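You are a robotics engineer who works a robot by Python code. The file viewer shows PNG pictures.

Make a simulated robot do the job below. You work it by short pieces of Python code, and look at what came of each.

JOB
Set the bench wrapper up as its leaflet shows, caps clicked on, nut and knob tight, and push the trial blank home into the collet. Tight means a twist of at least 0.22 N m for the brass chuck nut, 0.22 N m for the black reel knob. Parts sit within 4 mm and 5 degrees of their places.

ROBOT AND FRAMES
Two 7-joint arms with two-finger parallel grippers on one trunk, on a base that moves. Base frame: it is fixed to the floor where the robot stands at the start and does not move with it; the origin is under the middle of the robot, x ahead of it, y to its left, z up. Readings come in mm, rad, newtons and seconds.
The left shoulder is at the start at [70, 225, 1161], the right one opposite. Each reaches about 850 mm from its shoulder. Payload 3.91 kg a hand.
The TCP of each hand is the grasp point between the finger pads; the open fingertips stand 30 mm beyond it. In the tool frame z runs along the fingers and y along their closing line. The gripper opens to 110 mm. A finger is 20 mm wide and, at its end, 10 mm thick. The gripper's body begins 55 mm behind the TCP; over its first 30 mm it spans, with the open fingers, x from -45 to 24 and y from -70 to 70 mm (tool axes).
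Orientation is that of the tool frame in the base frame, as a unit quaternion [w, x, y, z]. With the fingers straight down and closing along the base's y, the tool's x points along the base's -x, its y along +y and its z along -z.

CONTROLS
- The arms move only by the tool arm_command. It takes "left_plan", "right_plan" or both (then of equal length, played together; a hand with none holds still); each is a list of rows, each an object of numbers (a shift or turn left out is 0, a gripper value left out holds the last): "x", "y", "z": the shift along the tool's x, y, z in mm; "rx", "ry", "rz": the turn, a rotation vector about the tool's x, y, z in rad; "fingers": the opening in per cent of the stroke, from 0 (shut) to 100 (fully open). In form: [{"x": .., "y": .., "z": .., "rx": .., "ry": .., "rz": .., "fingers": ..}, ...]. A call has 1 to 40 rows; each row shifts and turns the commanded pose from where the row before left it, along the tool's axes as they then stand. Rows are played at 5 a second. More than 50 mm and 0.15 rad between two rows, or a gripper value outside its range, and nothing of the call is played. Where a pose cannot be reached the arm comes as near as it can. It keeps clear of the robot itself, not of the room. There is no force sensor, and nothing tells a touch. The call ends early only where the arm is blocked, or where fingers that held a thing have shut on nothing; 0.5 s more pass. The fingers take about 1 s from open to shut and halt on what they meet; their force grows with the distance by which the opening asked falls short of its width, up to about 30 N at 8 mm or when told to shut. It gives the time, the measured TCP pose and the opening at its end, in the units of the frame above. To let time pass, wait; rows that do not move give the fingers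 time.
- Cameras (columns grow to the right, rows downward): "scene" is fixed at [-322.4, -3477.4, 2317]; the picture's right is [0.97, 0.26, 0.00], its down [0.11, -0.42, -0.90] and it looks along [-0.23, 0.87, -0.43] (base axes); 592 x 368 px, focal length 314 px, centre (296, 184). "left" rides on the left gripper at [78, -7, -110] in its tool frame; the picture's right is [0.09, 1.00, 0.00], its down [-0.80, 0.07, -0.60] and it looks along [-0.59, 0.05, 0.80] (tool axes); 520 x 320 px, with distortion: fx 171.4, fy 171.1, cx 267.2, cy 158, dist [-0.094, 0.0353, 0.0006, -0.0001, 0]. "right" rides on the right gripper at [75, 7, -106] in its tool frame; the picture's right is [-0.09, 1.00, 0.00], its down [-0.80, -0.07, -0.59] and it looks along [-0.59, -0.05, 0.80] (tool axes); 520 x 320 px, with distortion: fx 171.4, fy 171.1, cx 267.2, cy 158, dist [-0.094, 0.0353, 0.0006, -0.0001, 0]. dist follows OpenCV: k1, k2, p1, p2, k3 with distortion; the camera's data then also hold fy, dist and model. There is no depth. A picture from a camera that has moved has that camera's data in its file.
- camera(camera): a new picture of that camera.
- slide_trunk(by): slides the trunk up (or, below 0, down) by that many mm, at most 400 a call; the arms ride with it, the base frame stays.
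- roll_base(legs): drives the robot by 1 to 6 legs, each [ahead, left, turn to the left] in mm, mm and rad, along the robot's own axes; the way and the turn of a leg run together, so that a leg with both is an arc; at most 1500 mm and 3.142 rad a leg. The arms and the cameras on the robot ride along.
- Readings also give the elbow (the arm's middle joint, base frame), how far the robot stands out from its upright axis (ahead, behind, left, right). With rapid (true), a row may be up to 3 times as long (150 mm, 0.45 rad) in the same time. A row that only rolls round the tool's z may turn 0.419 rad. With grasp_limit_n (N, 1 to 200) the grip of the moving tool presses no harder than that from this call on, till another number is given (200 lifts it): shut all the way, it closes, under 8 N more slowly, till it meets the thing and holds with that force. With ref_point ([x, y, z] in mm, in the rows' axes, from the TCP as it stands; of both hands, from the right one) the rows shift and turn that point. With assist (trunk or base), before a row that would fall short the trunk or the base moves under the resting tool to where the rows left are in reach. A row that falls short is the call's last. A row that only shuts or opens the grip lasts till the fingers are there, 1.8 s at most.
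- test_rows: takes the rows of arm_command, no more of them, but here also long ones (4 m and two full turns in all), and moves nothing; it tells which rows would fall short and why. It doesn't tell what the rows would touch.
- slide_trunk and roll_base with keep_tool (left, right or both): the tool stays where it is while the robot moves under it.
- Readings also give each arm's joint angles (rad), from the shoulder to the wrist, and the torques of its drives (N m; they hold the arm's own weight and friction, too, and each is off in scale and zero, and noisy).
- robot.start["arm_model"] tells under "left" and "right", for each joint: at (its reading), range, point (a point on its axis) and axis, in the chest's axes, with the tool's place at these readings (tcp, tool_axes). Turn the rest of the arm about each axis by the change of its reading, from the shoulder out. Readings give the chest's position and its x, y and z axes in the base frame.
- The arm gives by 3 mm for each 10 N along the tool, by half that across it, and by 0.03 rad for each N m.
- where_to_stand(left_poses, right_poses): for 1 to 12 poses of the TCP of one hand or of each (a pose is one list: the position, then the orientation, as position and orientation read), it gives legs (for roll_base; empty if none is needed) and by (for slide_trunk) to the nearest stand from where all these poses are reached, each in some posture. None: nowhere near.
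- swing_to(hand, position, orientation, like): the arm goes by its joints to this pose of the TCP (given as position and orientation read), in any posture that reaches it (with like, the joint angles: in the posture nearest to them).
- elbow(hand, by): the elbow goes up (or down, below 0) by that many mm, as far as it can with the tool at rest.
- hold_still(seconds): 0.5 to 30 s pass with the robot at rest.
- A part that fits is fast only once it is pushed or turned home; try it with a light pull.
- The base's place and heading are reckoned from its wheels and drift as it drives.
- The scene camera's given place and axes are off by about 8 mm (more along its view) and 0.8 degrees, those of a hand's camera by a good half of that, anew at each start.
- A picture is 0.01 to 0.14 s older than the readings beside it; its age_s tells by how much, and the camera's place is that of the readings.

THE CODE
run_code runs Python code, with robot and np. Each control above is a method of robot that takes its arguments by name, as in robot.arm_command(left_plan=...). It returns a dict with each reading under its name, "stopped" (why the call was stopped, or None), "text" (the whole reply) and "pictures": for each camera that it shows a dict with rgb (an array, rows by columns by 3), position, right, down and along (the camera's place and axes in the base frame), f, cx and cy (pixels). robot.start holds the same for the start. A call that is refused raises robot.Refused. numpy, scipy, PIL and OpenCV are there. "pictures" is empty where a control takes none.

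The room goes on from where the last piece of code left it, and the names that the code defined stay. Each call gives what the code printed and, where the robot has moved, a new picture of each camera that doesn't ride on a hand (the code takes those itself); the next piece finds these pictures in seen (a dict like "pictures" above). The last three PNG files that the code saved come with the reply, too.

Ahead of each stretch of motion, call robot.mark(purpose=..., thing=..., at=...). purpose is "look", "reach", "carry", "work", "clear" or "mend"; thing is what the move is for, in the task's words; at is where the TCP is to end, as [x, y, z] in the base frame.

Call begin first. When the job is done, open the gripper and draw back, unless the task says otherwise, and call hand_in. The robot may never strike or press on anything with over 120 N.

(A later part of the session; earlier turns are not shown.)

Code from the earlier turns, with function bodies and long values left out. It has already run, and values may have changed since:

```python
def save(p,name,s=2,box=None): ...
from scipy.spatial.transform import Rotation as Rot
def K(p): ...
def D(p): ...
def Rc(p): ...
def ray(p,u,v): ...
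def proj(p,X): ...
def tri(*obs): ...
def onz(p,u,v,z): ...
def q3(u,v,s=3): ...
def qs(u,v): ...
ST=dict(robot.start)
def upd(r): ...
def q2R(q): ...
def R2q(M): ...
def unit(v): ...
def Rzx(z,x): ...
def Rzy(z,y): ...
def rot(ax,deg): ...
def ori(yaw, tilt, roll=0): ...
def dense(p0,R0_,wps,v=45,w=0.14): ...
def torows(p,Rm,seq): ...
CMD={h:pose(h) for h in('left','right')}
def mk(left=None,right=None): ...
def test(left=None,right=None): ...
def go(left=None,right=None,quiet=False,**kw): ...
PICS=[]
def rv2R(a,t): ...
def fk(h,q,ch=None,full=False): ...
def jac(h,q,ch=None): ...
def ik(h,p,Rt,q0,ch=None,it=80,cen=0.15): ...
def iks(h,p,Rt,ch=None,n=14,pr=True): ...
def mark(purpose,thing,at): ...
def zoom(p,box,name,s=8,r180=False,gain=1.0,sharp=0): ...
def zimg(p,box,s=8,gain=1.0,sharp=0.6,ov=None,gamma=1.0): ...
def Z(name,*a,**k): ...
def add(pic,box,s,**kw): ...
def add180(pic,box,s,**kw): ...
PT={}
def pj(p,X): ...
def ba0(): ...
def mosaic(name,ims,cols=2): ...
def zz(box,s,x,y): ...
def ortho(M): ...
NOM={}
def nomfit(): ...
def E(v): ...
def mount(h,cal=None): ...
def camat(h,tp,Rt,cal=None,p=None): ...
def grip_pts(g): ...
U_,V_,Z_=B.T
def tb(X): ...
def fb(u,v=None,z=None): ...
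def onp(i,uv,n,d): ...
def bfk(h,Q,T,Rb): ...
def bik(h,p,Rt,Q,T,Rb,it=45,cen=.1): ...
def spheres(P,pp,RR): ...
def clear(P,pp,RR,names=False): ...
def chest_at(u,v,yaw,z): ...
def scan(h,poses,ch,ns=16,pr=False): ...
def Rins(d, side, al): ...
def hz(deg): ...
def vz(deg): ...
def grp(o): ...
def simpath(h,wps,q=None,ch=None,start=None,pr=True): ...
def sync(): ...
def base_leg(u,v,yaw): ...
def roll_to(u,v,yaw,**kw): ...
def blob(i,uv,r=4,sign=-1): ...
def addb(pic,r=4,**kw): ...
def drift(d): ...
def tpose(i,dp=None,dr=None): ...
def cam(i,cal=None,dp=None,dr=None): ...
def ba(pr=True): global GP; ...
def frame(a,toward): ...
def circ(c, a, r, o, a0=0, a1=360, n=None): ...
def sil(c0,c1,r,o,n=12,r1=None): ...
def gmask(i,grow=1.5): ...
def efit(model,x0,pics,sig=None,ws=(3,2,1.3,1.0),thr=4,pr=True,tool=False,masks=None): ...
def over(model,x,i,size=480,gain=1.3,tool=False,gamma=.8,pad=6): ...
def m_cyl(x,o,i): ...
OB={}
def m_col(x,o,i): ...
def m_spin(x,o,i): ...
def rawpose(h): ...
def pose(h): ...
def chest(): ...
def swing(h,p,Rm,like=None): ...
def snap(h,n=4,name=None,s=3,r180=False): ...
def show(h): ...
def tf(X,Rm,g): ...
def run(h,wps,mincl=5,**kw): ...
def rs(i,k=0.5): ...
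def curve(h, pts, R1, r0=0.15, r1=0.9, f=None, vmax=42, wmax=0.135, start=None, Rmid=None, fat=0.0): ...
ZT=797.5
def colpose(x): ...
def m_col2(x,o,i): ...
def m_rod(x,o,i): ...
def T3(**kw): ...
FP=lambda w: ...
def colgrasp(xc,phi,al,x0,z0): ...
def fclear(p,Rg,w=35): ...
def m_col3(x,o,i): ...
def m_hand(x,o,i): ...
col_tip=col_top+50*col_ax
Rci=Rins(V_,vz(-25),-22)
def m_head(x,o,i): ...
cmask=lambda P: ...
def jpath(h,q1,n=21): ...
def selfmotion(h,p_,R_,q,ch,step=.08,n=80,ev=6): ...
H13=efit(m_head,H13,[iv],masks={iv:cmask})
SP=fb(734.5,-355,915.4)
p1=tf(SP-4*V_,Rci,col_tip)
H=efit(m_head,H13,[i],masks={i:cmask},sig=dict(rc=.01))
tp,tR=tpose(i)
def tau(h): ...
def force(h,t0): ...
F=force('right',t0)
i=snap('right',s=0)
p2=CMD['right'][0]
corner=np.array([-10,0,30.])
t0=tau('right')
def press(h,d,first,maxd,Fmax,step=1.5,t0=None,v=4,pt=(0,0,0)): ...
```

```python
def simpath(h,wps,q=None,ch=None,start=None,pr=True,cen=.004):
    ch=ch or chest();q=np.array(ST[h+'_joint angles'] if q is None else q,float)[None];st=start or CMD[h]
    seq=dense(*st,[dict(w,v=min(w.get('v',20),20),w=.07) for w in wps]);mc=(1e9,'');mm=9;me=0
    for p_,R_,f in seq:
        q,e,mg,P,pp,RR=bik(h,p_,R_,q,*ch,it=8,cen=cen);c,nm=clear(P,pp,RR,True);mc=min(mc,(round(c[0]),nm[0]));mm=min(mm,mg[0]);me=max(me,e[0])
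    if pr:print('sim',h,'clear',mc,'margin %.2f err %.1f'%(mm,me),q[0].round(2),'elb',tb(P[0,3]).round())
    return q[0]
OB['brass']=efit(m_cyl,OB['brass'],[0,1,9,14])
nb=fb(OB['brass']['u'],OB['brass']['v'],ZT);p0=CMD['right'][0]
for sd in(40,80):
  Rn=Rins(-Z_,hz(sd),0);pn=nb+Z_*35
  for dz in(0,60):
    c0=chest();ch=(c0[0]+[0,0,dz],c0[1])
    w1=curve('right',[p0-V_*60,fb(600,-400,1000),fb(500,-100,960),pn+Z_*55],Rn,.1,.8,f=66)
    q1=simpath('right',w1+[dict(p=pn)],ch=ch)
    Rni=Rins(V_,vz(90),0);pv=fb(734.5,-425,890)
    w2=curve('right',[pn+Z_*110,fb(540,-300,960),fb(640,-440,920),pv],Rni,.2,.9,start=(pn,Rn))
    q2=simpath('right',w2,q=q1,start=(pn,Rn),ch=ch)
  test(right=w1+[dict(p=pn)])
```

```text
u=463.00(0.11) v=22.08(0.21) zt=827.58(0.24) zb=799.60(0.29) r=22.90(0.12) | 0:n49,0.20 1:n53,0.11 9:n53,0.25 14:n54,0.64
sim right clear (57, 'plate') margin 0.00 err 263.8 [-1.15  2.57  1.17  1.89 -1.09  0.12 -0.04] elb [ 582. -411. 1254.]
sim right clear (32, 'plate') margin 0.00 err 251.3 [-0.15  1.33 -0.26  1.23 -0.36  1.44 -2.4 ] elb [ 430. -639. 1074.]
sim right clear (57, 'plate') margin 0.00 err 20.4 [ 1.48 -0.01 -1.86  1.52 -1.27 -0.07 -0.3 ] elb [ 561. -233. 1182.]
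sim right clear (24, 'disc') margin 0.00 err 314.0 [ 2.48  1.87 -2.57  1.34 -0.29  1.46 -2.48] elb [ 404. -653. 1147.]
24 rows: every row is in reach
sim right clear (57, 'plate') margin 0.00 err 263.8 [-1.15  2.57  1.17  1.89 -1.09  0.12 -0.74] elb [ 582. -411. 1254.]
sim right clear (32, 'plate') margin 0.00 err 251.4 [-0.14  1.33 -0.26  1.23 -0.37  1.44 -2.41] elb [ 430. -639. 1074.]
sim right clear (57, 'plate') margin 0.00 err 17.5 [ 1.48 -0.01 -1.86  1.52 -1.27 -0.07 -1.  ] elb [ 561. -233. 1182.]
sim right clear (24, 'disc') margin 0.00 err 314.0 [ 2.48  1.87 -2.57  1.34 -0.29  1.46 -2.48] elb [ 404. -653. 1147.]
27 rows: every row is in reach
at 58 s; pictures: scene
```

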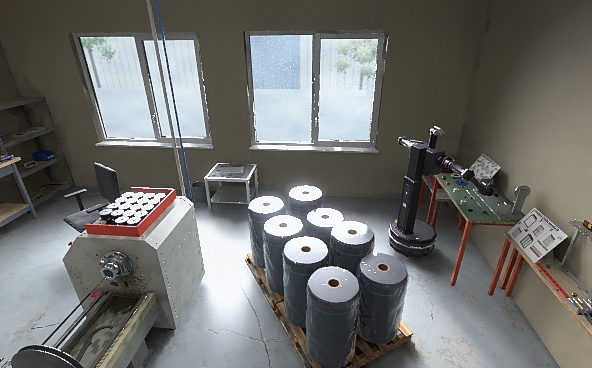

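```python
qa=simpath('right',[dict(p=p0-V_*45)])
for dz in(110,150):
  for sd in(60,):
    Rn=Rins(-Z_,hz(sd),0);c0=chest();ch=(c0[0]+[0,0,dz],c0[1]);st=(p0-V_*45+Z_*dz,Rci)
    for mid in((fb(670,-330,1060),fb(540,-80,1000)),(fb(620,-330,1030),fb(520,-80,980))):
        w1=curve('right',list(mid)+[pn+Z_*55],Rn,.15,.97,f=66,start=st)
        q1=simpath('right',w1+[dict(p=pn)],ch=ch,q=qa,start=st)
        w2=curve('right',[pn+Z_*90,fb(560,-200,930),fb(640,-440,910),pv],Rni,.1,.8,start=(pn,Rn))
        q2=simpath('right',w2,q=q1,start=(pn,Rn),ch=ch);print()
```

```text
sim right clear (56, 'plate') margin 0.53 err 0.0 [ 1.29  1.79 -2.03  1.63  0.49  0.93  0.22] elb [ 383. -668. 1158.]
sim right clear (80, 'head') margin 0.11 err 0.0 [ 1.36 -0.03 -1.9   1.41 -1.22 -0.16 -0.73] elb [ 553. -231. 1196.]
sim right clear (17, 'plate') margin 0.00 err 9.9 [ 0.32  0.85 -0.81  0.52  0.98  1.8  -1.35] elb [ 464. -541. 1071.]

sim right clear (78, 'head') margin 0.07 err 0.0 [ 1.33 -0.02 -1.85  1.4  -1.26 -0.19 -0.76] elb [ 552. -234. 1187.]
sim right clear (17, 'plate') margin 0.00 err 8.6 [ 0.32  0.85 -0.81  0.52  0.98  1.8  -1.35] elb [ 464. -541. 1071.]

sim right clear (81, 'head') margin 0.21 err 0.0 [ 1.31 -0.07 -1.98  1.32 -1.13 -0.15 -0.77] elb [ 543. -223. 1221.]
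sim right clear (32, 'plate') margin 0.00 err 3.9 [ 0.44  0.72 -0.89  0.24  0.7   1.9  -1.66] elb [ 481. -501. 1097.]

sim right clear (80, 'head') margin 0.18 err 0.0 [ 1.28 -0.06 -1.94  1.31 -1.16 -0.19 -0.8 ] elb [ 543. -227. 1212.]
sim right clear (32, 'plate') margin 0.00 err 2.9 [ 0.44  0.72 -0.89  0.24  0.7   1.9  -1.66] elb [ 481. -501. 1097.]
at 58 s; pictures: none, as the robot has not moved
```

```python
def trunk(dz,keep=None):
    z0=ST['chest position'][2];kw=dict(by=dz)
    if keep: kw['keep_tool']=keep
    upd(robot.slide_trunk(**kw));sync();print('chest z',z0,'->',ST['chest position'][2])
mark('clear','collet',p0-V_*45+Z_*120)
run('right',[dict(p=p0-V_*45,v=23,f=66)])
trunk(120)
i=snap('right',s=0);Z('a.png',i,(280,40,420,160),8,1.5)
Rn=Rins(-Z_,hz(60),0)
mark('reach','brass chuck nut',pn)
run('right',curve('right',[fb(670,-330,1070),fb(540,-80,1000),pn+Z_*55],Rn,.15,.97))
i=snap('right')
xn=efit(m_cyl,OB['brass'],[i],sig=dict(zb=.3,r=.3));over(m_cyl,xn,i).save('b.png')
```

```text
sim right clear (56, 'plate') margin 0.53 err 0.0 [ 1.29  1.79 -2.03  1.63  0.49  0.93  0.22] elb [ 383. -668. 1158.]
right at [ 727.6 -438.6  919.4] err [ 0.  -0.7  0.3] rot err [-2. -4. -1.] open 65.9 
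   q [ 1.276  1.803 -2.018  1.649  0.49   0.932  0.209] tau [ 3.68  3.81  7.35  0.31  2.29 -0.09  0.  ] elbow [ 378. -667. 1160.]
chest z 1153.6 -> 1272.4
pic 17 right
sim right clear (84, 'head') margin 0.12 err 0.0 [ 1.43 -0.   -1.82  1.5  -1.31 -0.12 -0.68] elb [ 561. -235. 1227.]
right at [458.5  23.  888.1] err [-4.5  0.9  0.6] rot err [-2.  8.  1.] open 65.9 
   q [ 1.555 -0.03  -1.944  1.567 -1.194 -0.009 -0.583] tau [12.02  0.59  7.42  0.24  0.04 -0.23 -0.04] elbow [ 562. -226. 1257.]
pic 18 right
u=461.71(0.22) v=24.21(0.26) zt=831.05(0.95) zb=799.58(0.30) r=22.43(0.20) | 18:n45,0.19
at 66 s; pictures: scene, a.png, r.png, b.png
```

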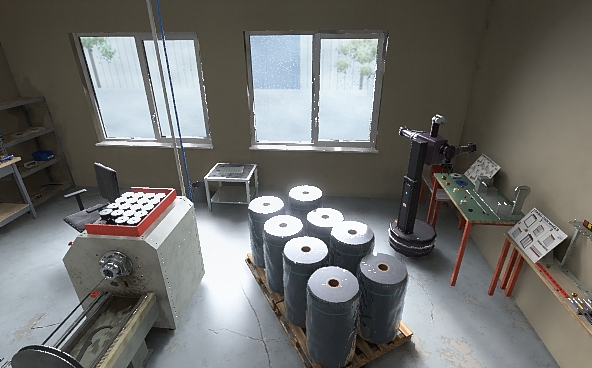

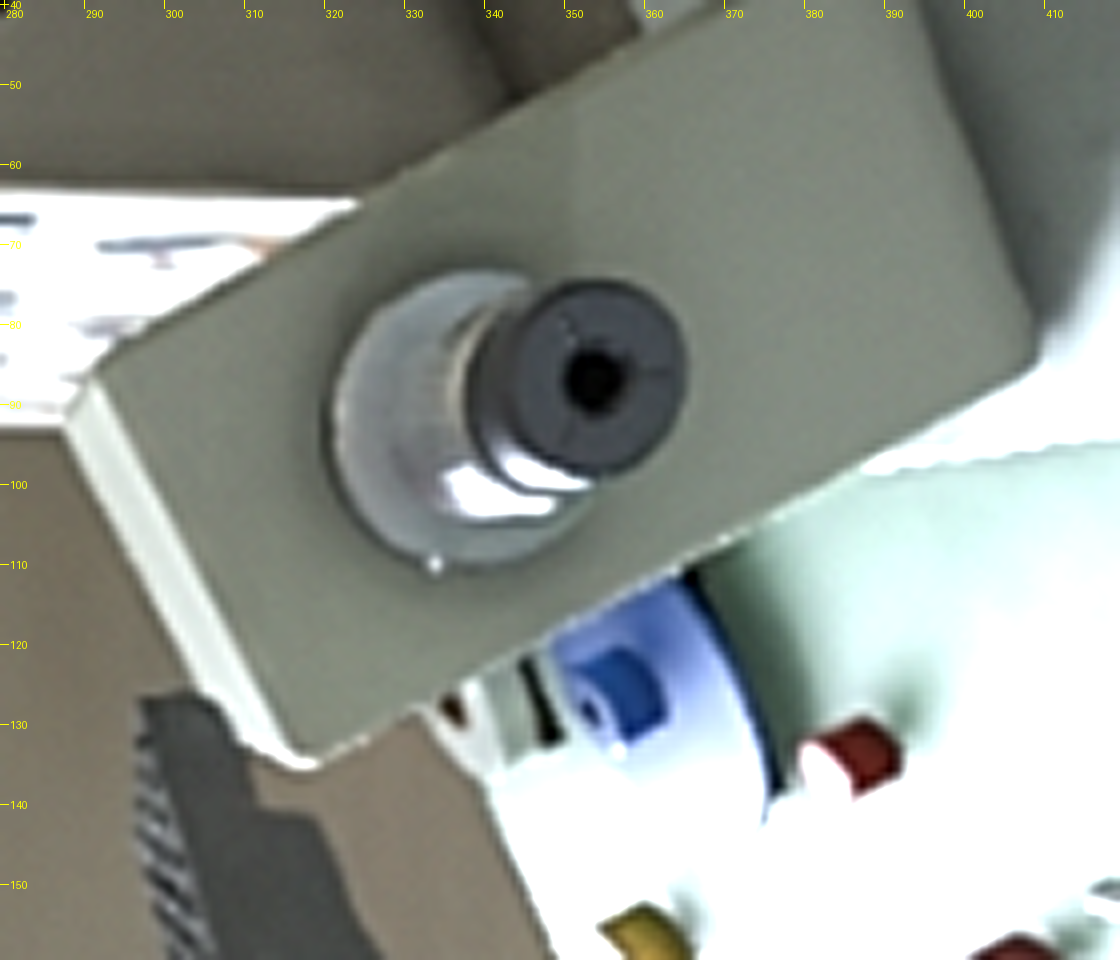

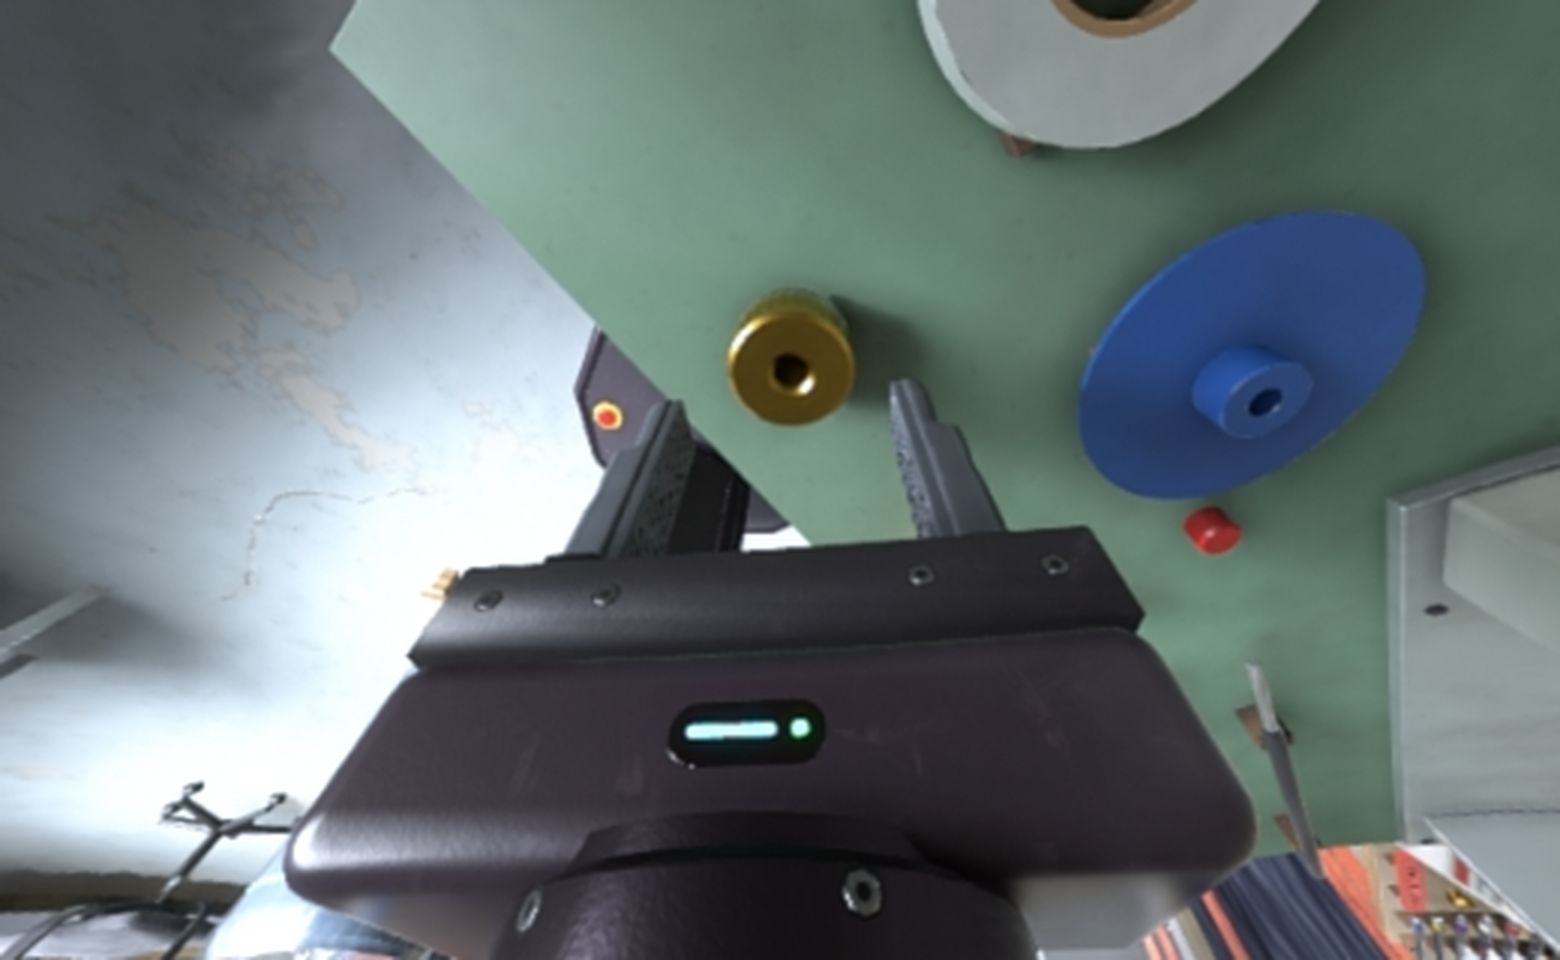

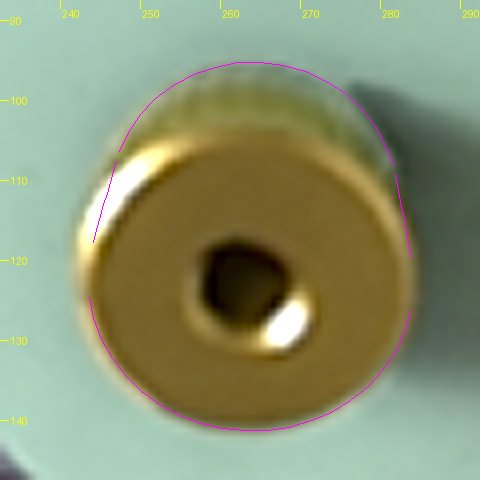

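```python
for k,p in enumerate(PICS):
    t,R_=NOM[p['hand']];Rt=ortho(Rc(p))@R_.T;print(k,tb(p['position']-Rt@t-p['tp']).round(1),(1000*Rot.from_matrix(Rt@p['tR'].T).as_rotvec()).round(1),end=' | ')
r=robot.camera(camera='right');print(r.keys(),r['pictures']['right']['position'],PICS[-1]['position'])
addb(18,6,scrFL=(1436,609));addb(13,6,scrFL=(1035,307));add(18,(0,0),3,tabL=(329,47),rodtip=(1252,663))
mosaic('a.png',[zimg(18,(400,110,450,160),12,1.3,ov=[(pj(cam(18),PT['blue']),'red')]),zimg(18,(445,150,495,215),10,1.3,ov=[(pj(cam(18),PT[k]),'red') for k in('cornFL','scrFL')]),zimg(18,(95,0,145,50),12,1.,ov=[(pj(cam(18),PT['tabL']),'red')]),zimg(13,(320,85,370,175),7,1.,ov=[(pj(cam(13),PT[k]),'red') for k in('cornFL','scrFL','rodtip','hs_bR')])])
ba()
```

```text
0 [-1.   0.  -1.4] [0.1 0.  1. ] | 1 [ 0.6  0.  -0.7] [0.5 0.5 0.2] | 2 [1.  0.1 0.6] [ 0.3  0.  -0.4] | 3 [1.  0.1 0.6] [ 0.3  0.  -0.4] | 4 [ 0.5  0.7 -0.5] [-0.2 -0.5 -0.5] | 5 [-1.8  2.6  1.7] [-1.1 -1.1 -0.1] | 6 [-1.2  1.6  0.2] [ 0.7  4.1 -4.2] | 7 [ 0.6 -0.2 -1.2] [-3.3 -2.  -0.7] | 8 [-0.3  1.8 -1.1] [-1.4 -0.9  0.8] | 9 [0.5 0.7 0.5] [-1.2 -0.2  3.1] | 10 [0.9 0.6 0.5] [-2.9  0.5  1.3] | 11 [ 0.2  2.1 -0.8] [ 0.2 -1.8  0.6] | 12 [-1.  -0.3 -1.5] [-1.9 -0.2 -0.8] | 13 [-0.  -0.7  0.1] [-0.4  2.4  0.1] | 14 [0.4 0.9 1.4] [-2.4  1.4 -1.3] | 15 [0.  2.1 0.3] [-1.7 -2.  -0.3] | 16 [-0.9 -0.6 -0.8] [-0.6 -0.1  1.1] | 17 [-0.7  1.7  0.4] [-1.6  0.6  0.3] | 18 [ 2.  -1.3 -0.7] [-0.9 -3.   1.3] | dict_keys(['stopped', 'text', 'taken', 'pictures']) [486.3 164.9 992.7] [486.3 164.9 992.7]
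0 rms 0.24 [ 0.1  0.3  0.2  0.7 -0.7 -1.4] {'w2': [0.4, 1.0]}
1 rms 0.24 [ 0.4 -0.1  0.1 -1.  -1.4 -1. ] {'hs_tL': [0.7, -0.7], 'lab_bL': [-1.0, -0.0]}
3 rms 0.06 [-0.6  0.1 -0.2  0.2  1.  -0.2] {}
4 rms 0.22 [ 0.3  0.2 -0.4  0.5  0.5  0.1] {'hs_tLB': [-0.1, -0.6]}
5 rms 0.18 [-0.3 -0.5  0.1 -0.4  0.9  0.9] {}
6 rms 0.17 [-0.3 -0.3  0.6 -0.1 -1.2  2.1] {}
7 rms 0.18 [-0.2  0.8 -0.1  0.6  0.4  0.9] {}
9 rms 0.19 [ 0.2 -0.   0.1  0.5 -1.1 -1.2] {}
13 rms 0.04 [ 0.3 -0.1 -0.4 -0.5 -0.4 -0.2] {}
18 rms 0.15 [-0.1 -0.2  0.2 -0.8 -0.1 -1.3] {}
{'left': array([-5.326,  2.137,  8.234,  2.309, -5.403, -7.068]), 'right': array([  4.767,   0.58 , -15.269,   7.173,  -3.738,   6.737])} [  9.458  55.445  29.44   22.702  46.011  25.218 -63.624] {0: array([0., 0., 0.]), 1: array([ 1.283, -0.865,  4.177])}
[0.215 0.385 0.479 1.755 1.367 1.09  0.185 0.367 0.467 1.134 0.841 0.866]
scrFR [ 690.9 -811.5  810.6]; cornFR [ 676.4 -830.3  806.7]; pin1 [ 706.7 -678.1  899. ]; pin2 [ 759.2 -678.6  899. ]; tailTF [ 689.5 -739.   900.6]; tailfoot [ 687.5 -738.6  811. ]; scrFL [ 690.8 -342.8  810.7]; cornFL [ 677.1 -231.9  806.7]; scrBL [ 884.8 -342.4  810.7]; hs_bR [ 692.4 -308.7  811.8]; hs_bL [ 691.5 -233.2  811.6]; hs_tL [ 693.2 -233.8  966.5]; hs_tRB [ 777.7 -309.1  967.7]; hs_tLB [ 776.9 -235.1  966.6]; cap1 [ 531.5 -419.2  808.4]; cap2 [ 525.3 -225.2  808.4]; cap3 [ 588.6 -190.7  808.4]; knob [ 476.5 -697.7  817.1]; rodtip [ 583.2 -302.2  830.1]; rodend [ 583.1 -801.5  832.4]; w1 [ 460.3 -559.6  835.3]; w2 [ 482.7 -302.   835.3]; tabR [ 402.8 -856.5  797.4]; collet [ 530.  -772.   845.4]; orange [ 455.8 -126.9  834.8]; brass [462.8  21.6 829.1]; blue [609.5 -91.8 833. ]; tabL [400.1 191.4 799.5];
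at 66 s; pictures: a.png
```

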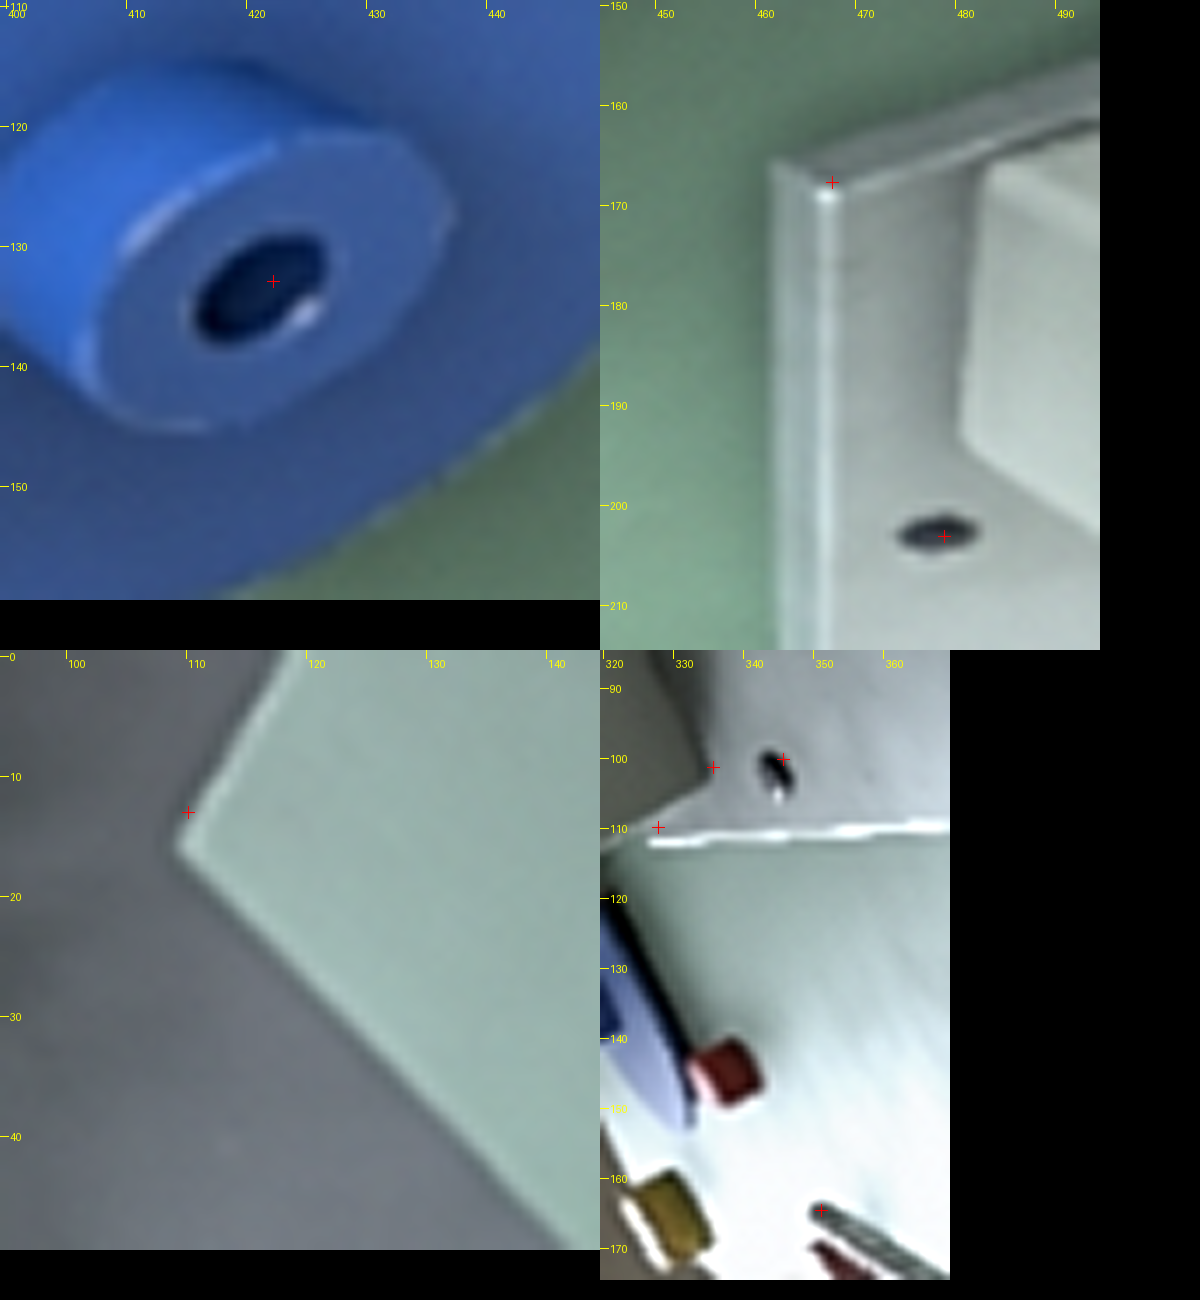

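```python
ZT=798.5
xn=efit(m_cyl,OB['brass'],[0,1,9,18]);xn=efit(m_cyl,xn,[18],sig=dict(zb=.3,zt=.5))
rs(18,.6)
pn=fb(xn['u'],xn['v'],ZT+35)
run('right',[dict(p=pn,R=Rn,v=20),dict()])
i=snap('right',s=0);tp,tR=tpose(i)
def m_top(x,o,i): return [circ(fb(x['u'],x['v'],x['zt']),Z_,x['r'],o,95,265),circ(fb(x['u'],x['v'],x['zb']),Z_,x['r'],o,-60,60)]
x2=efit(m_cyl,xn,[i],sig=dict(zb=.3,zt=.3));off=tR.T@(fb(x2['u'],x2['v'],ZT)-tp);print('nut foot in tool',off,tR.T@-Z_)
if np.abs(off[:2]).max()<1.6:
    run('right',[dict(f=0),dict()]);ig=snap('right',s=0);tp,tR=tpose(ig)
    x2=efit(m_top,x2,[ig],sig=dict(zb=.3,zt=.3,r=.1));off=tR.T@(fb(x2['u'],x2['v'],ZT)-tp);print('nut foot in tool',off,tR.T@-Z_)
mosaic('a.png',[over(m_cyl,x2,k,700,pad=15) for k in(i,len(PICS)-1)])
```

```text
u=462.25(0.09) v=22.34(0.10) zt=828.87(0.15) zb=799.59(0.17) r=22.54(0.09) | 0:n50,0.18 1:n53,0.18 9:n53,0.20 18:n46,0.31
u=462.14(0.22) v=23.32(0.25) zt=830.37(0.91) zb=799.49(0.32) r=22.70(0.19) | 18:n45,0.18
sim right clear (85, 'table') margin 0.30 err 0.0 [ 1.46 -0.07 -2.03  1.45 -1.1  -0.06 -0.65] elb [ 553. -215. 1228.]
right at [463.5  23.8 833.5] err [1.3 0.5 0. ] rot err [-4.  0. -0.] open 65.9 
   q [ 1.457 -0.075 -2.03   1.447 -1.112 -0.061 -0.646] tau [12.52 -0.47  7.37  0.45 -0.15 -0.27  0.06] elbow [ 552. -214. 1231.]
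pic 19 right
u=461.75(0.13) v=24.68(0.15) zt=830.27(0.30) zb=799.57(0.30) r=22.42(0.12) | 19:n39,0.17
nut foot in tool [-0.348 -1.574 34.686] [ 0.002 -0.004  1.   ]
sim right clear (85, 'table') margin 0.33 err 0.0 [ 1.46 -0.07 -2.03  1.45 -1.11 -0.06 -0.65] elb [ 553. -215. 1227.]
right at [463.   22.8 833.6] err [ 0.9 -0.5  0.1] rot err [ 4.  2. -3.] open 47.1 
   q [ 1.457 -0.07  -2.028  1.454 -1.108 -0.065 -0.646] tau [11.48 -1.02  7.02  0.74  0.33 -0.14  0.02] elbow [ 553. -217. 1226.]
pic 20 right
u=462.51(0.13) v=23.31(0.14) zt=830.20(0.23) zb=799.64(0.30) r=22.43(0.08) | 20:n28,0.12
nut foot in tool [ 0.025  0.033 35.531] [-0.001 -0.     1.   ]
at 68 s; pictures: scene, a.png
```

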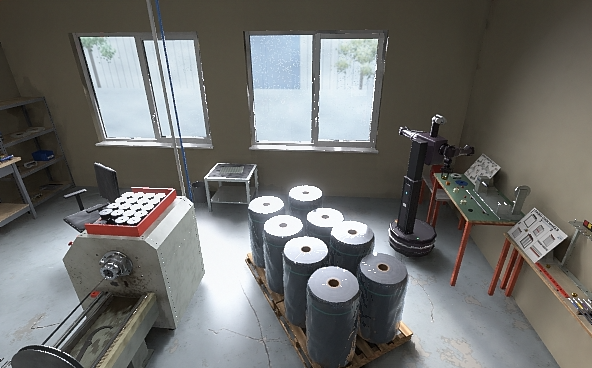

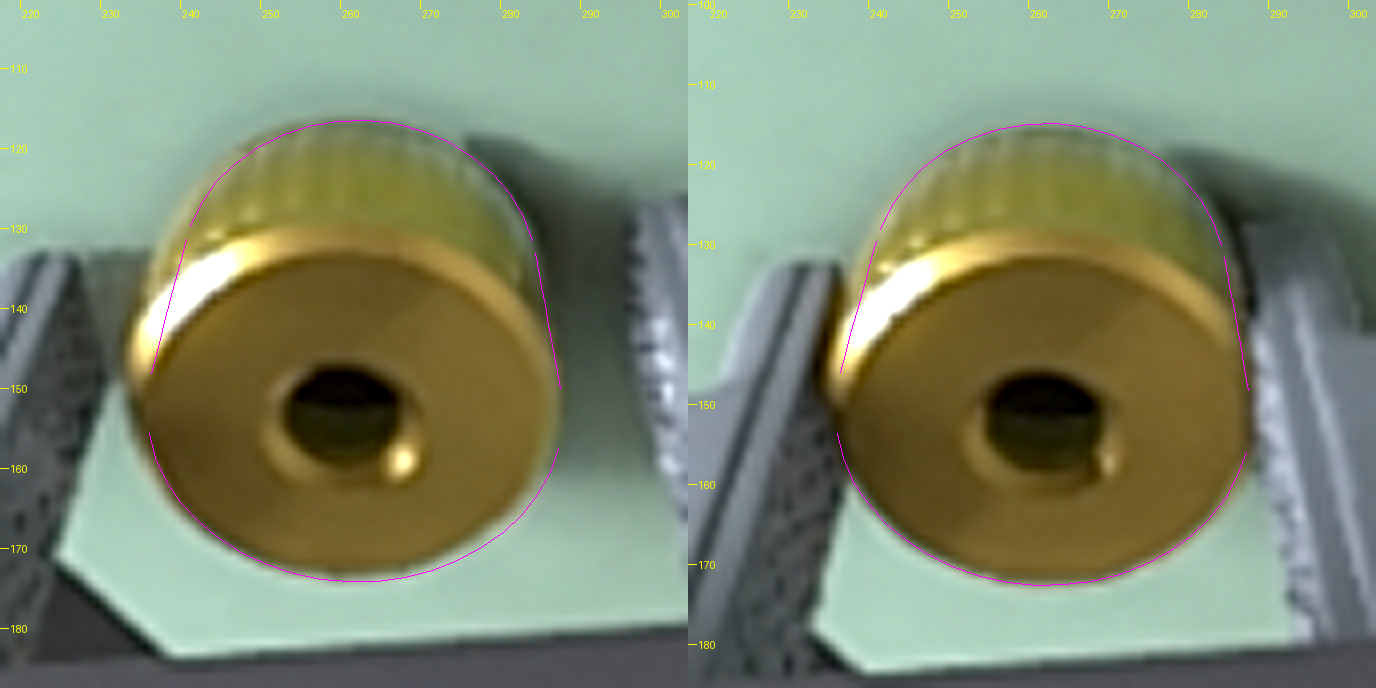

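```python
def m_ring(x,o,i): return [circ(fb(x['u'],x['v'],x['z']),V_,x['r'],o)]
for k in(13,14): efit(m_ring,dict(u=734.5,v=-355,z=915.4,r=12.2),[k],sig=dict(v=.01),ws=(1.5,1))
xk=efit(m_ring,dict(u=734.5,v=-367.4,z=915.4,r=5),[17],sig=dict(v=.5),ws=(2,1))
rs(ig,.5);p0=CMD['right'][0]
for sd in(120,140,160):
    Rni=Rins(V_,vz(sd),0);pv=fb(734,-410,915.4)
    w2=curve('right',[p0+Z_*100,fb(520,-220,950),fb(640,-420,925),pv],Rni,.12,.85,vmax=38,wmax=.12)
    q2=simpath('right',w2);test(right=w2)
```

```text
u=734.82(0.09) v=-355.00(0.01) z=915.07(0.09) r=12.27(0.07) | 13:n44,0.10
u=735.39(0.09) v=-355.00(0.01) z=915.77(0.08) r=12.32(0.06) | 14:n44,0.10
u=735.30(0.10) v=-367.40(0.50) z=916.15(0.24) r=4.38(0.06) | 17:n44,0.14
sim right clear (32, 'plate') margin 0.00 err 19.8 [ 0.3   0.91 -0.85  0.64  1.11  1.72 -1.75] elb [ 462. -551. 1088.]
23 rows: every row is in reach
sim right clear (32, 'plate') margin 0.00 err 20.4 [ 0.3   0.91 -0.85  0.63  1.11  1.72 -2.09] elb [ 462. -551. 1088.]
24 rows: every row is in reach
sim right clear (32, 'plate') margin 0.00 err 65.5 [ 0.3   0.91 -0.85  0.63  1.11  1.72 -2.44] elb [ 462. -551. 1088.]
26 rows: right hand would fall short: row 15, 21, 22, 23, 24, 25, 26 (row 15: joint 7 at its end (1 is at the shoulder); short by 16.0 mm and 0.105 rad; another posture of the arm reaches the last pose; with assist the robot looks for a place from which the rows are in reach)
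at 68 s; pictures: scene
```

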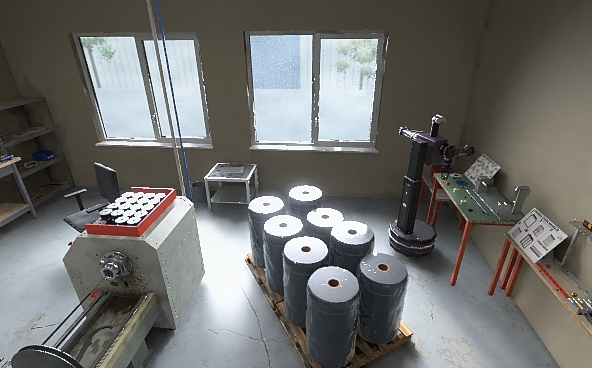

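```python
SP=fb(735.1,-355,915.5)
Rni=Rins(V_,vz(130),0);pv=SP-V_*56
mark('carry','brass chuck nut',SP-V_*25)
run('right',curve('right',[p0+Z_*100,fb(520,-220,955),fb(640,-425,930),pv],Rni,.12,.85,vmax=38,wmax=.12)+[dict()])
i=snap('right');tp,tR=tpose(i)
def m_nose(x,o,i):
    c=lambda v:fb(x['u'],v,x['z']);return [circ(c(-318),V_,25.7,o,-100,100)]+sil(c(-352),c(-325),x['R'],o)
xx=efit(m_nose,dict(u=735,z=915.5,R=16.6),[i]);print('nut mouth',tb(tp+tR@[-.3,0,35.3]),tb(tR[:,2]))
over(m_nose,xx,i,900,pad=30).save('a.png')
```

```text
sim right clear (32, 'plate') margin 0.00 err 22.0 [ 0.3   0.9  -0.84  0.63  1.1   1.72 -1.92] elb [ 462. -550. 1087.]
right at [ 735.5 -409.3  916.4] err [0.4 1.7 0.9] rot err [-2.  1.  3.] open 47.1 
   q [ 0.295  0.937 -0.892  0.679  1.107  1.669 -1.943] tau [ 7.6  11.99  5.8   0.63  1.23 -0.46 -0.04] elbow [ 458. -557. 1094.]
pic 21 right
u=734.80(0.09) z=914.74(0.10) R=17.18(0.12) | 21:n43,0.11
nut mouth [ 734.991 -373.985  915.57 ] [-0.002  1.     0.   ]
at 75 s; pictures: scene, r.png, a.png
```

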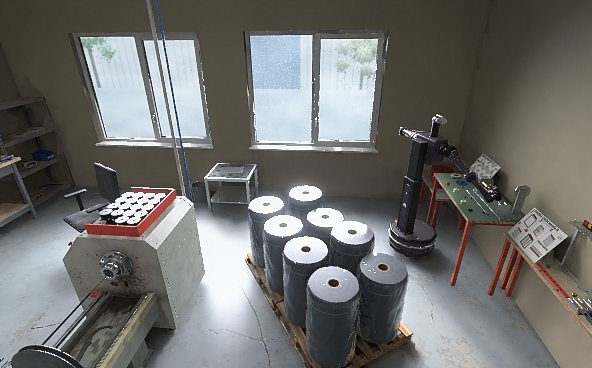

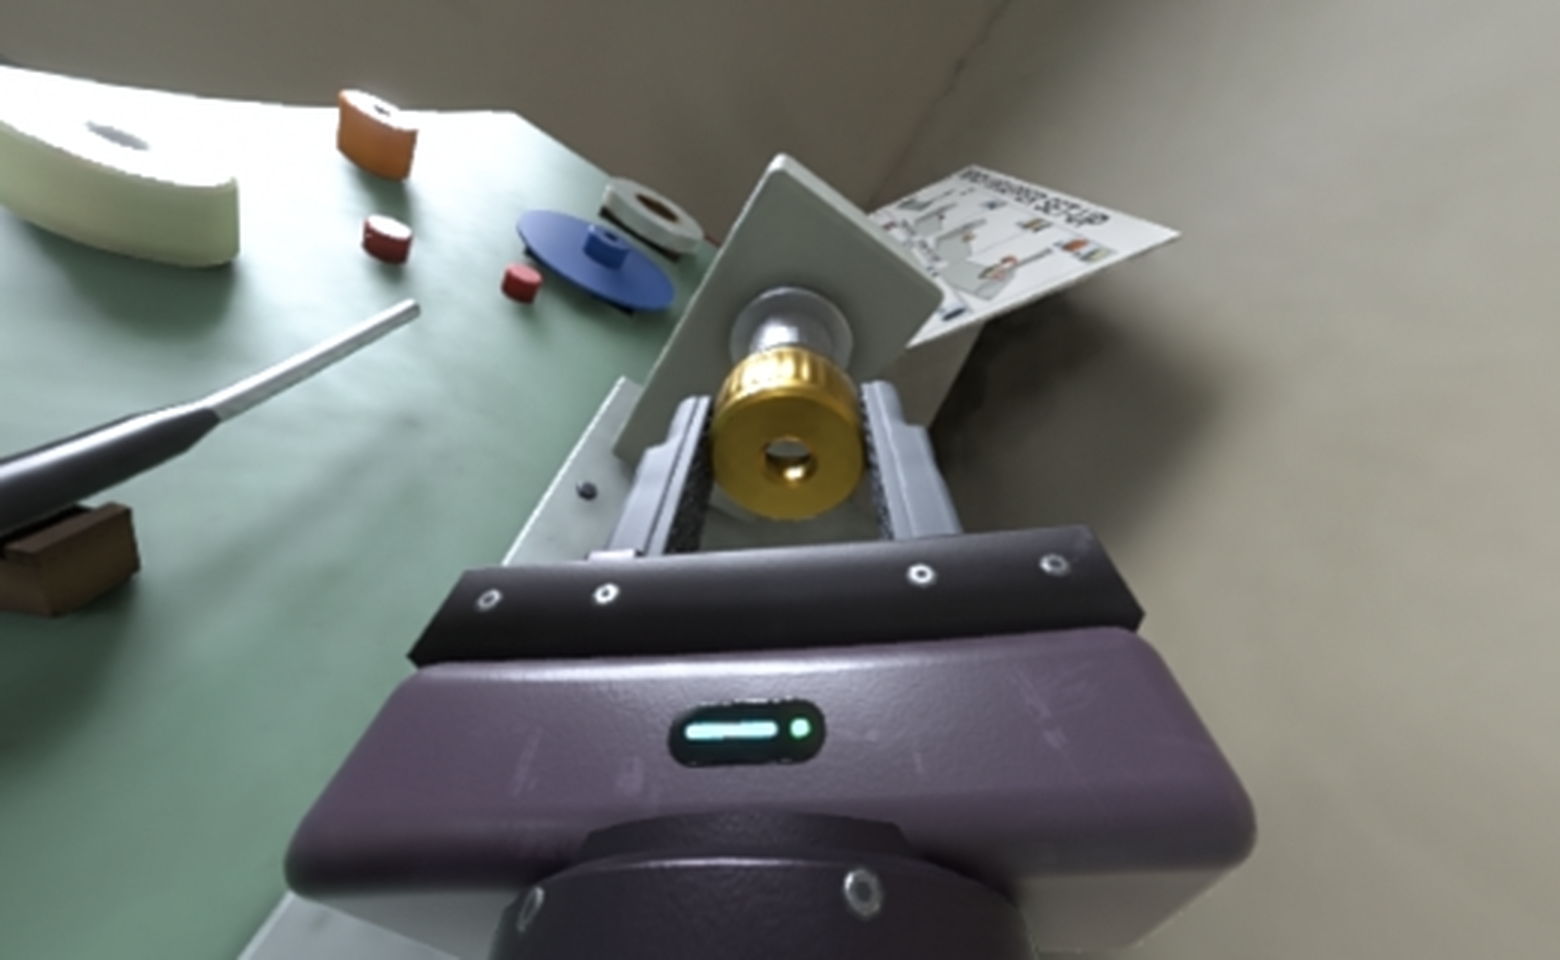

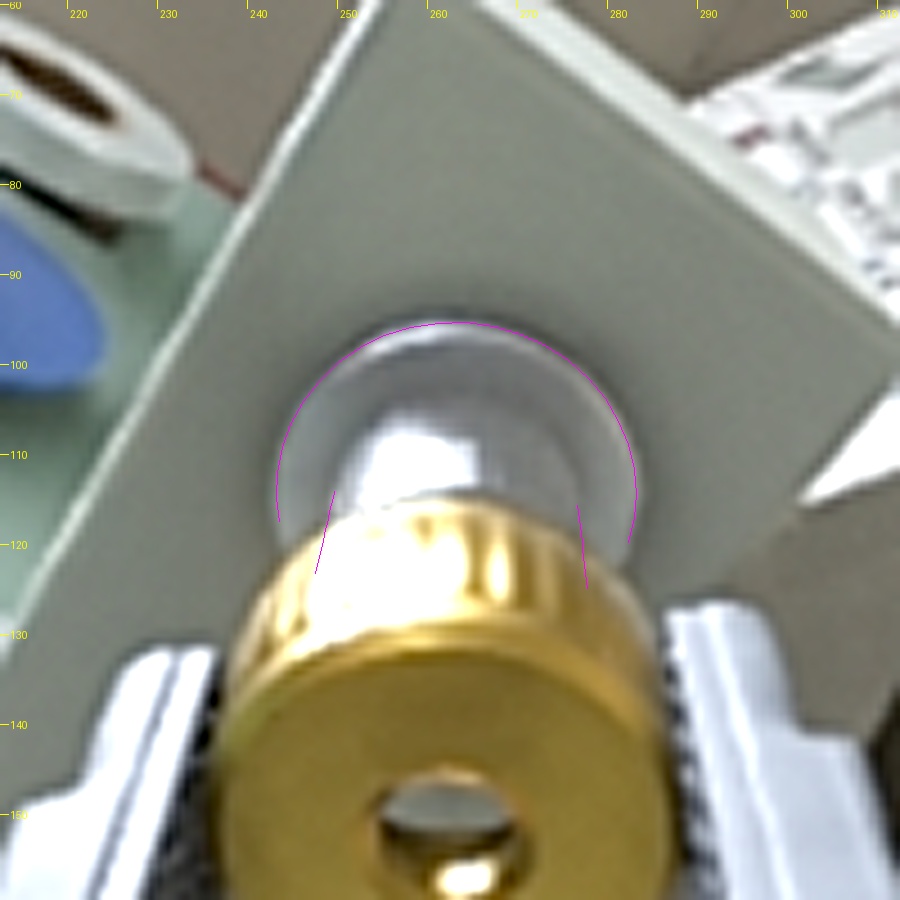

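```python
t0=tau('right');mouth=(-.3,0,35.3)
CMD['right']=(CMD['right'][0]+Z_*.3,CMD['right'][1])
run('right',[dict(p=pv+V_*15,v=8)])
press('right',V_,5,24,4,2.5,t0=t0,pt=mouth)
i=snap('right',s=0);Z('a.png',i,(215,80,315,180),8,1.2)
```

```text
sim right clear (33, 'plate') margin 0.34 err 0.0 [ 0.33  0.92 -0.95  0.67  1.12  1.64 -1.93] elb [ 465. -553. 1094.]
right at [ 735.9 -395.8  916.8] err [0.8 0.2 1.3] rot err [-2.  1.  3.] open 47.1 
   q [ 0.323  0.942 -0.972  0.7    1.169  1.607 -1.904] tau [ 7.57 10.83  5.72  0.56  1.46 -0.56  0.01] elbow [ 465. -559. 1097.]
s 5.0 lag -1.3 pt [ 735.5 -354.4  915.2] open 47.1   push (u,v,z) [-0.8  2.2  1.7] twist [-0.07  0.08 -0.16]
s 7.5 lag -0.2 pt [ 734.2 -353.   915. ] open 47.1   push (u,v,z) [-0.3  2.   0.8] twist [-0.12  0.05 -0.24]
s 10.0 lag -1.2 pt [ 734.1 -349.5  915.8] open 47.2   push (u,v,z) [ 1.3  1.  -1.7] twist [-0.15  0.01  0.04]
s 12.5 lag 1.3 pt [ 734.  -349.5  915.8] open 47.1   push (u,v,z) [-0.2  2.6  0.8] twist [-0.1   0.1  -0.14]
s 15.0 lag 3.8 pt [ 734.  -349.5  915.8] open 47.1   push (u,v,z) [-0.5  6.7 -0.1] twist [-0.09  0.07 -0.15]
pic 22 right
at 79 s; pictures: scene, a.png
```

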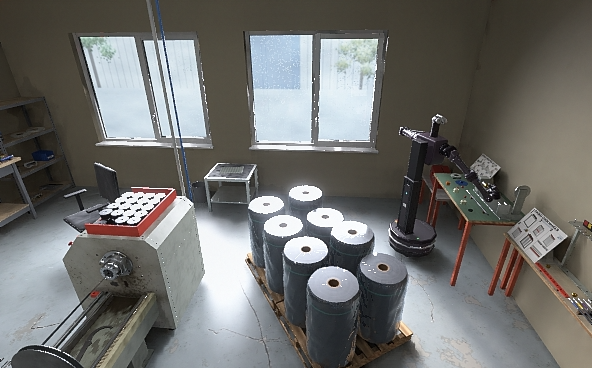

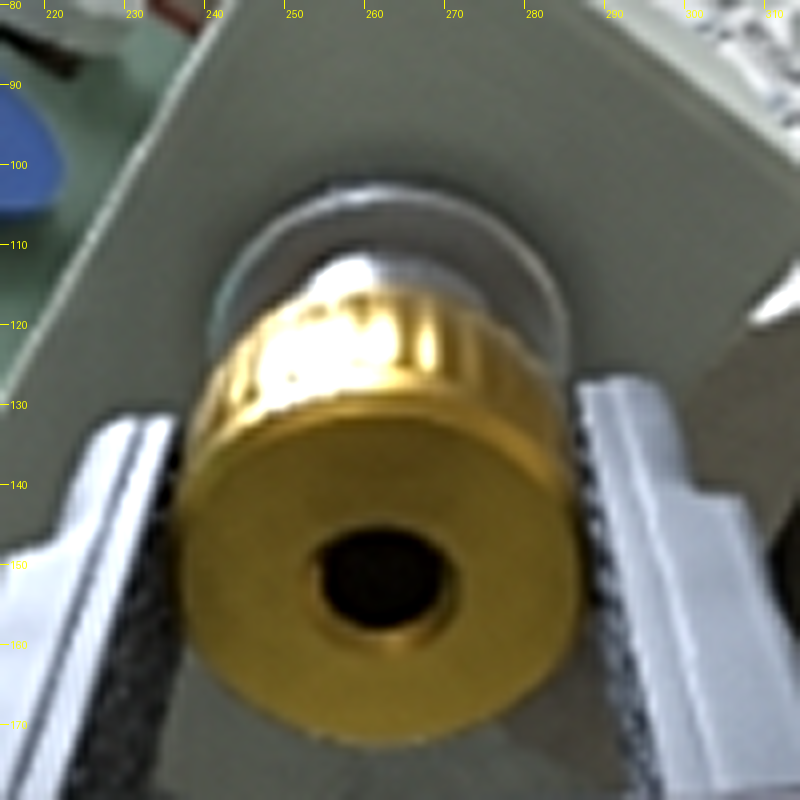

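```python
def twist(h,deg,adv=0,w=0.3,f=None,pt=(0,0,0),**kw):
    n=max(1,int(np.ceil(abs(np.radians(deg))/w)));rows=[{'rz':float(np.radians(deg)/n)} for _ in range(n)]
    if adv:
        for r in rows:r['z']=adv/n
    if f is not None: rows[0]['fingers']=f/1.1
    r=upd(robot.arm_command(**{h+'_plan':rows},**kw));p,Rm=CMD[h]
    if r['stopped']: print(r['text']);CMD[h]=pose(h);raise RuntimeError('stopped')
    CMD[h]=(p+Rm[:,2]*adv,Rm@rot([0,0,1],deg));p_,R_=pose(h)
    print('twist %d: tau7 %.2f roll lag %.0f mrad q7 %.2f'%(deg,tau(h)[6],1000*Rot.from_matrix(R_.T@CMD[h][1]).as_rotvec()[2],ST[h+'_joint angles'][6]),'pt',tb(p_+R_@np.array(pt,float)).round(1),'lag %.1f'%((CMD[h][0]-p_)@Rm[:,2]),'open',ST[h+'_opening'])
    return tau(h)[6]
mark('work','brass chuck nut',SP-V_*26)
for k in range(2):
    t7=twist('right',80,pt=mouth);force('right',t0)
    if abs(t7)>.3:break
i=snap('right')
```

```text
twist 80: tau7 0.03 roll lag 5 mrad q7 -1.02 pt [ 736.9 -349.4  916.5] lag 3.7 open 47.1
   push (u,v,z) [-2.7  4.8  0.3] twist [ 0.18  0.05 -0.04]
twist 80: tau7 0.04 roll lag -2 mrad q7 -0.15 pt [ 736.2 -348.5  915. ] lag 2.8 open 47.1
   push (u,v,z) [-4.3  3.6  4.1] twist [ 0.21  0.08 -0.03]
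pic 23 right
at 81 s; pictures: scene, r.png
```

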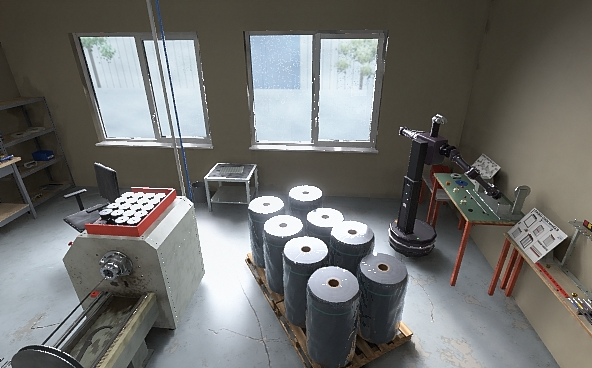

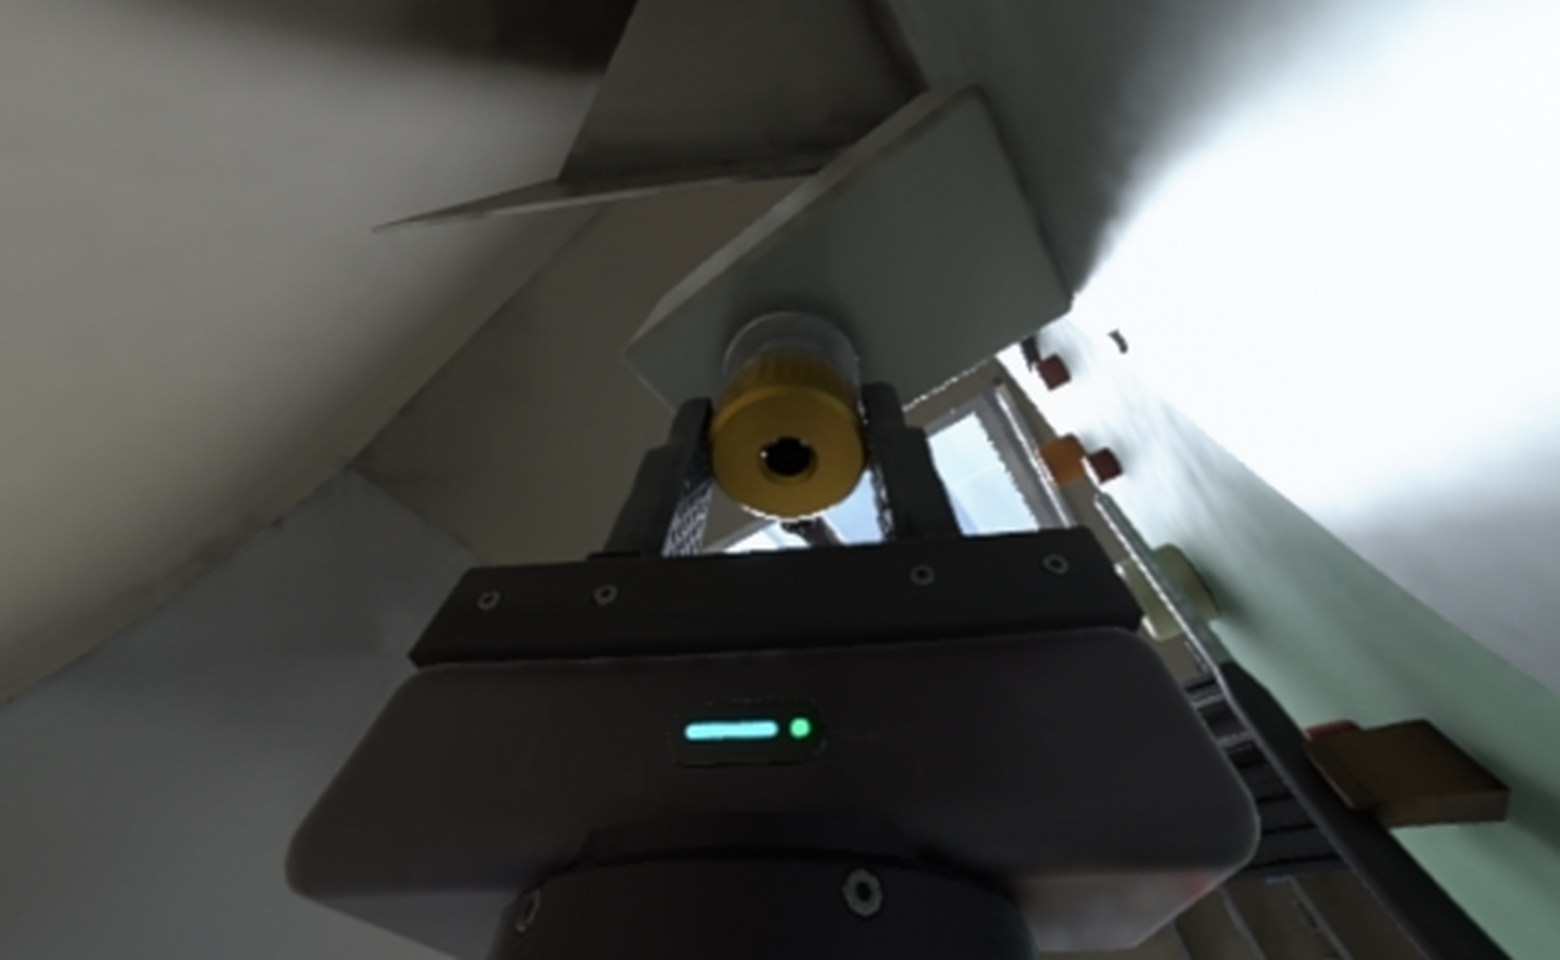

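```python
show('right')
pc=CMD['right'][0].copy()
press('right',-V_,6.5,6.5,5,t0=t0,pt=mouth,v=3.3)
```

```text
right at [ 736.4 -383.8  914.9] err [ 1.3 -2.8 -0.6] rot err [-1.  2. -1.] open 47.1 
   q [ 0.236  1.159 -0.841  1.052  0.026  1.429 -0.148] tau [7.85 9.78 6.47 3.09 1.21 0.8  0.04] elbow [ 455. -603. 1147.]
s 6.5 lag 3.7 pt [ 736.2 -348.5  915. ] open 47.1   push (u,v,z) [-6.3 -4.9  5.8] twist [ 0.07  0.05 -0.18]
at 82 s; pictures: scene
```

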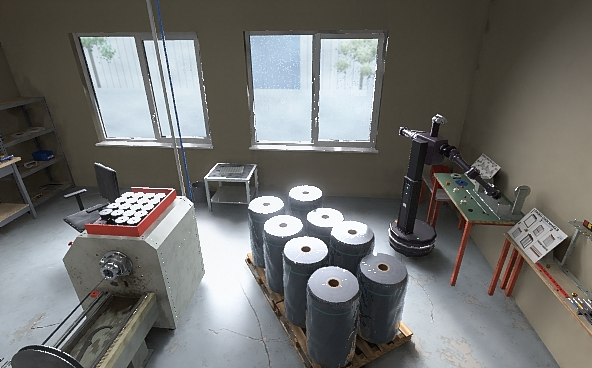

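```python
def fing(h,f,**kw):
    r=upd(robot.arm_command(**{h+'_plan':[{'fingers':f/1.1}]},**kw))
    if r['stopped']:print(r['text']);CMD[h]=pose(h)
    print('opening',ST[h+'_opening'])
go(right=[dict(p=CMD['right'][0]+V_*3.7+U_*.4)],quiet=True);fing('right',60)
print(robot.test_rows(right_plan=[{'rz':-float(np.radians(190)/9)}]*9)['text'])
twist('right',-190,w=.4,pt=mouth);show('right');fing('right',0)
for k in range(4):
    t7=twist('right',47.5,adv=.4,pt=mouth)
    if abs(t7)>.2:break
```

```text
opening 60.0
every row is in reach
twist -190: tau7 0.05 roll lag -2 mrad q7 -2.36 pt [ 734.9 -348.3  915.2] lag -0.2 open 60.0
right at [ 734.5 -383.6  915.2] err [-1.   0.2 -0.3] rot err [ 2.  2. -2.] open 60.0 
   q [ 0.354  0.925 -1.03   0.689  1.25   1.571 -2.363] tau [ 7.43 10.44  5.53  0.87  1.18 -0.44  0.05] elbow [ 470. -554. 1092.]
opening 47.5
twist 47: tau7 0.06 roll lag -3 mrad q7 -1.87 pt [ 735.  -348.1  915. ] lag -0.0 open 47.5
twist 47: tau7 0.08 roll lag -4 mrad q7 -1.35 pt [ 735.4 -348.   915.9] lag 0.3 open 47.5
twist 47: tau7 0.01 roll lag -2 mrad q7 -0.83 pt [ 735.5 -347.6  915.8] lag 0.3 open 47.5
twist 47: tau7 0.10 roll lag -3 mrad q7 -0.32 pt [ 735.  -347.5  916.2] lag 0.6 open 47.5
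at 91 s; pictures: scene
```

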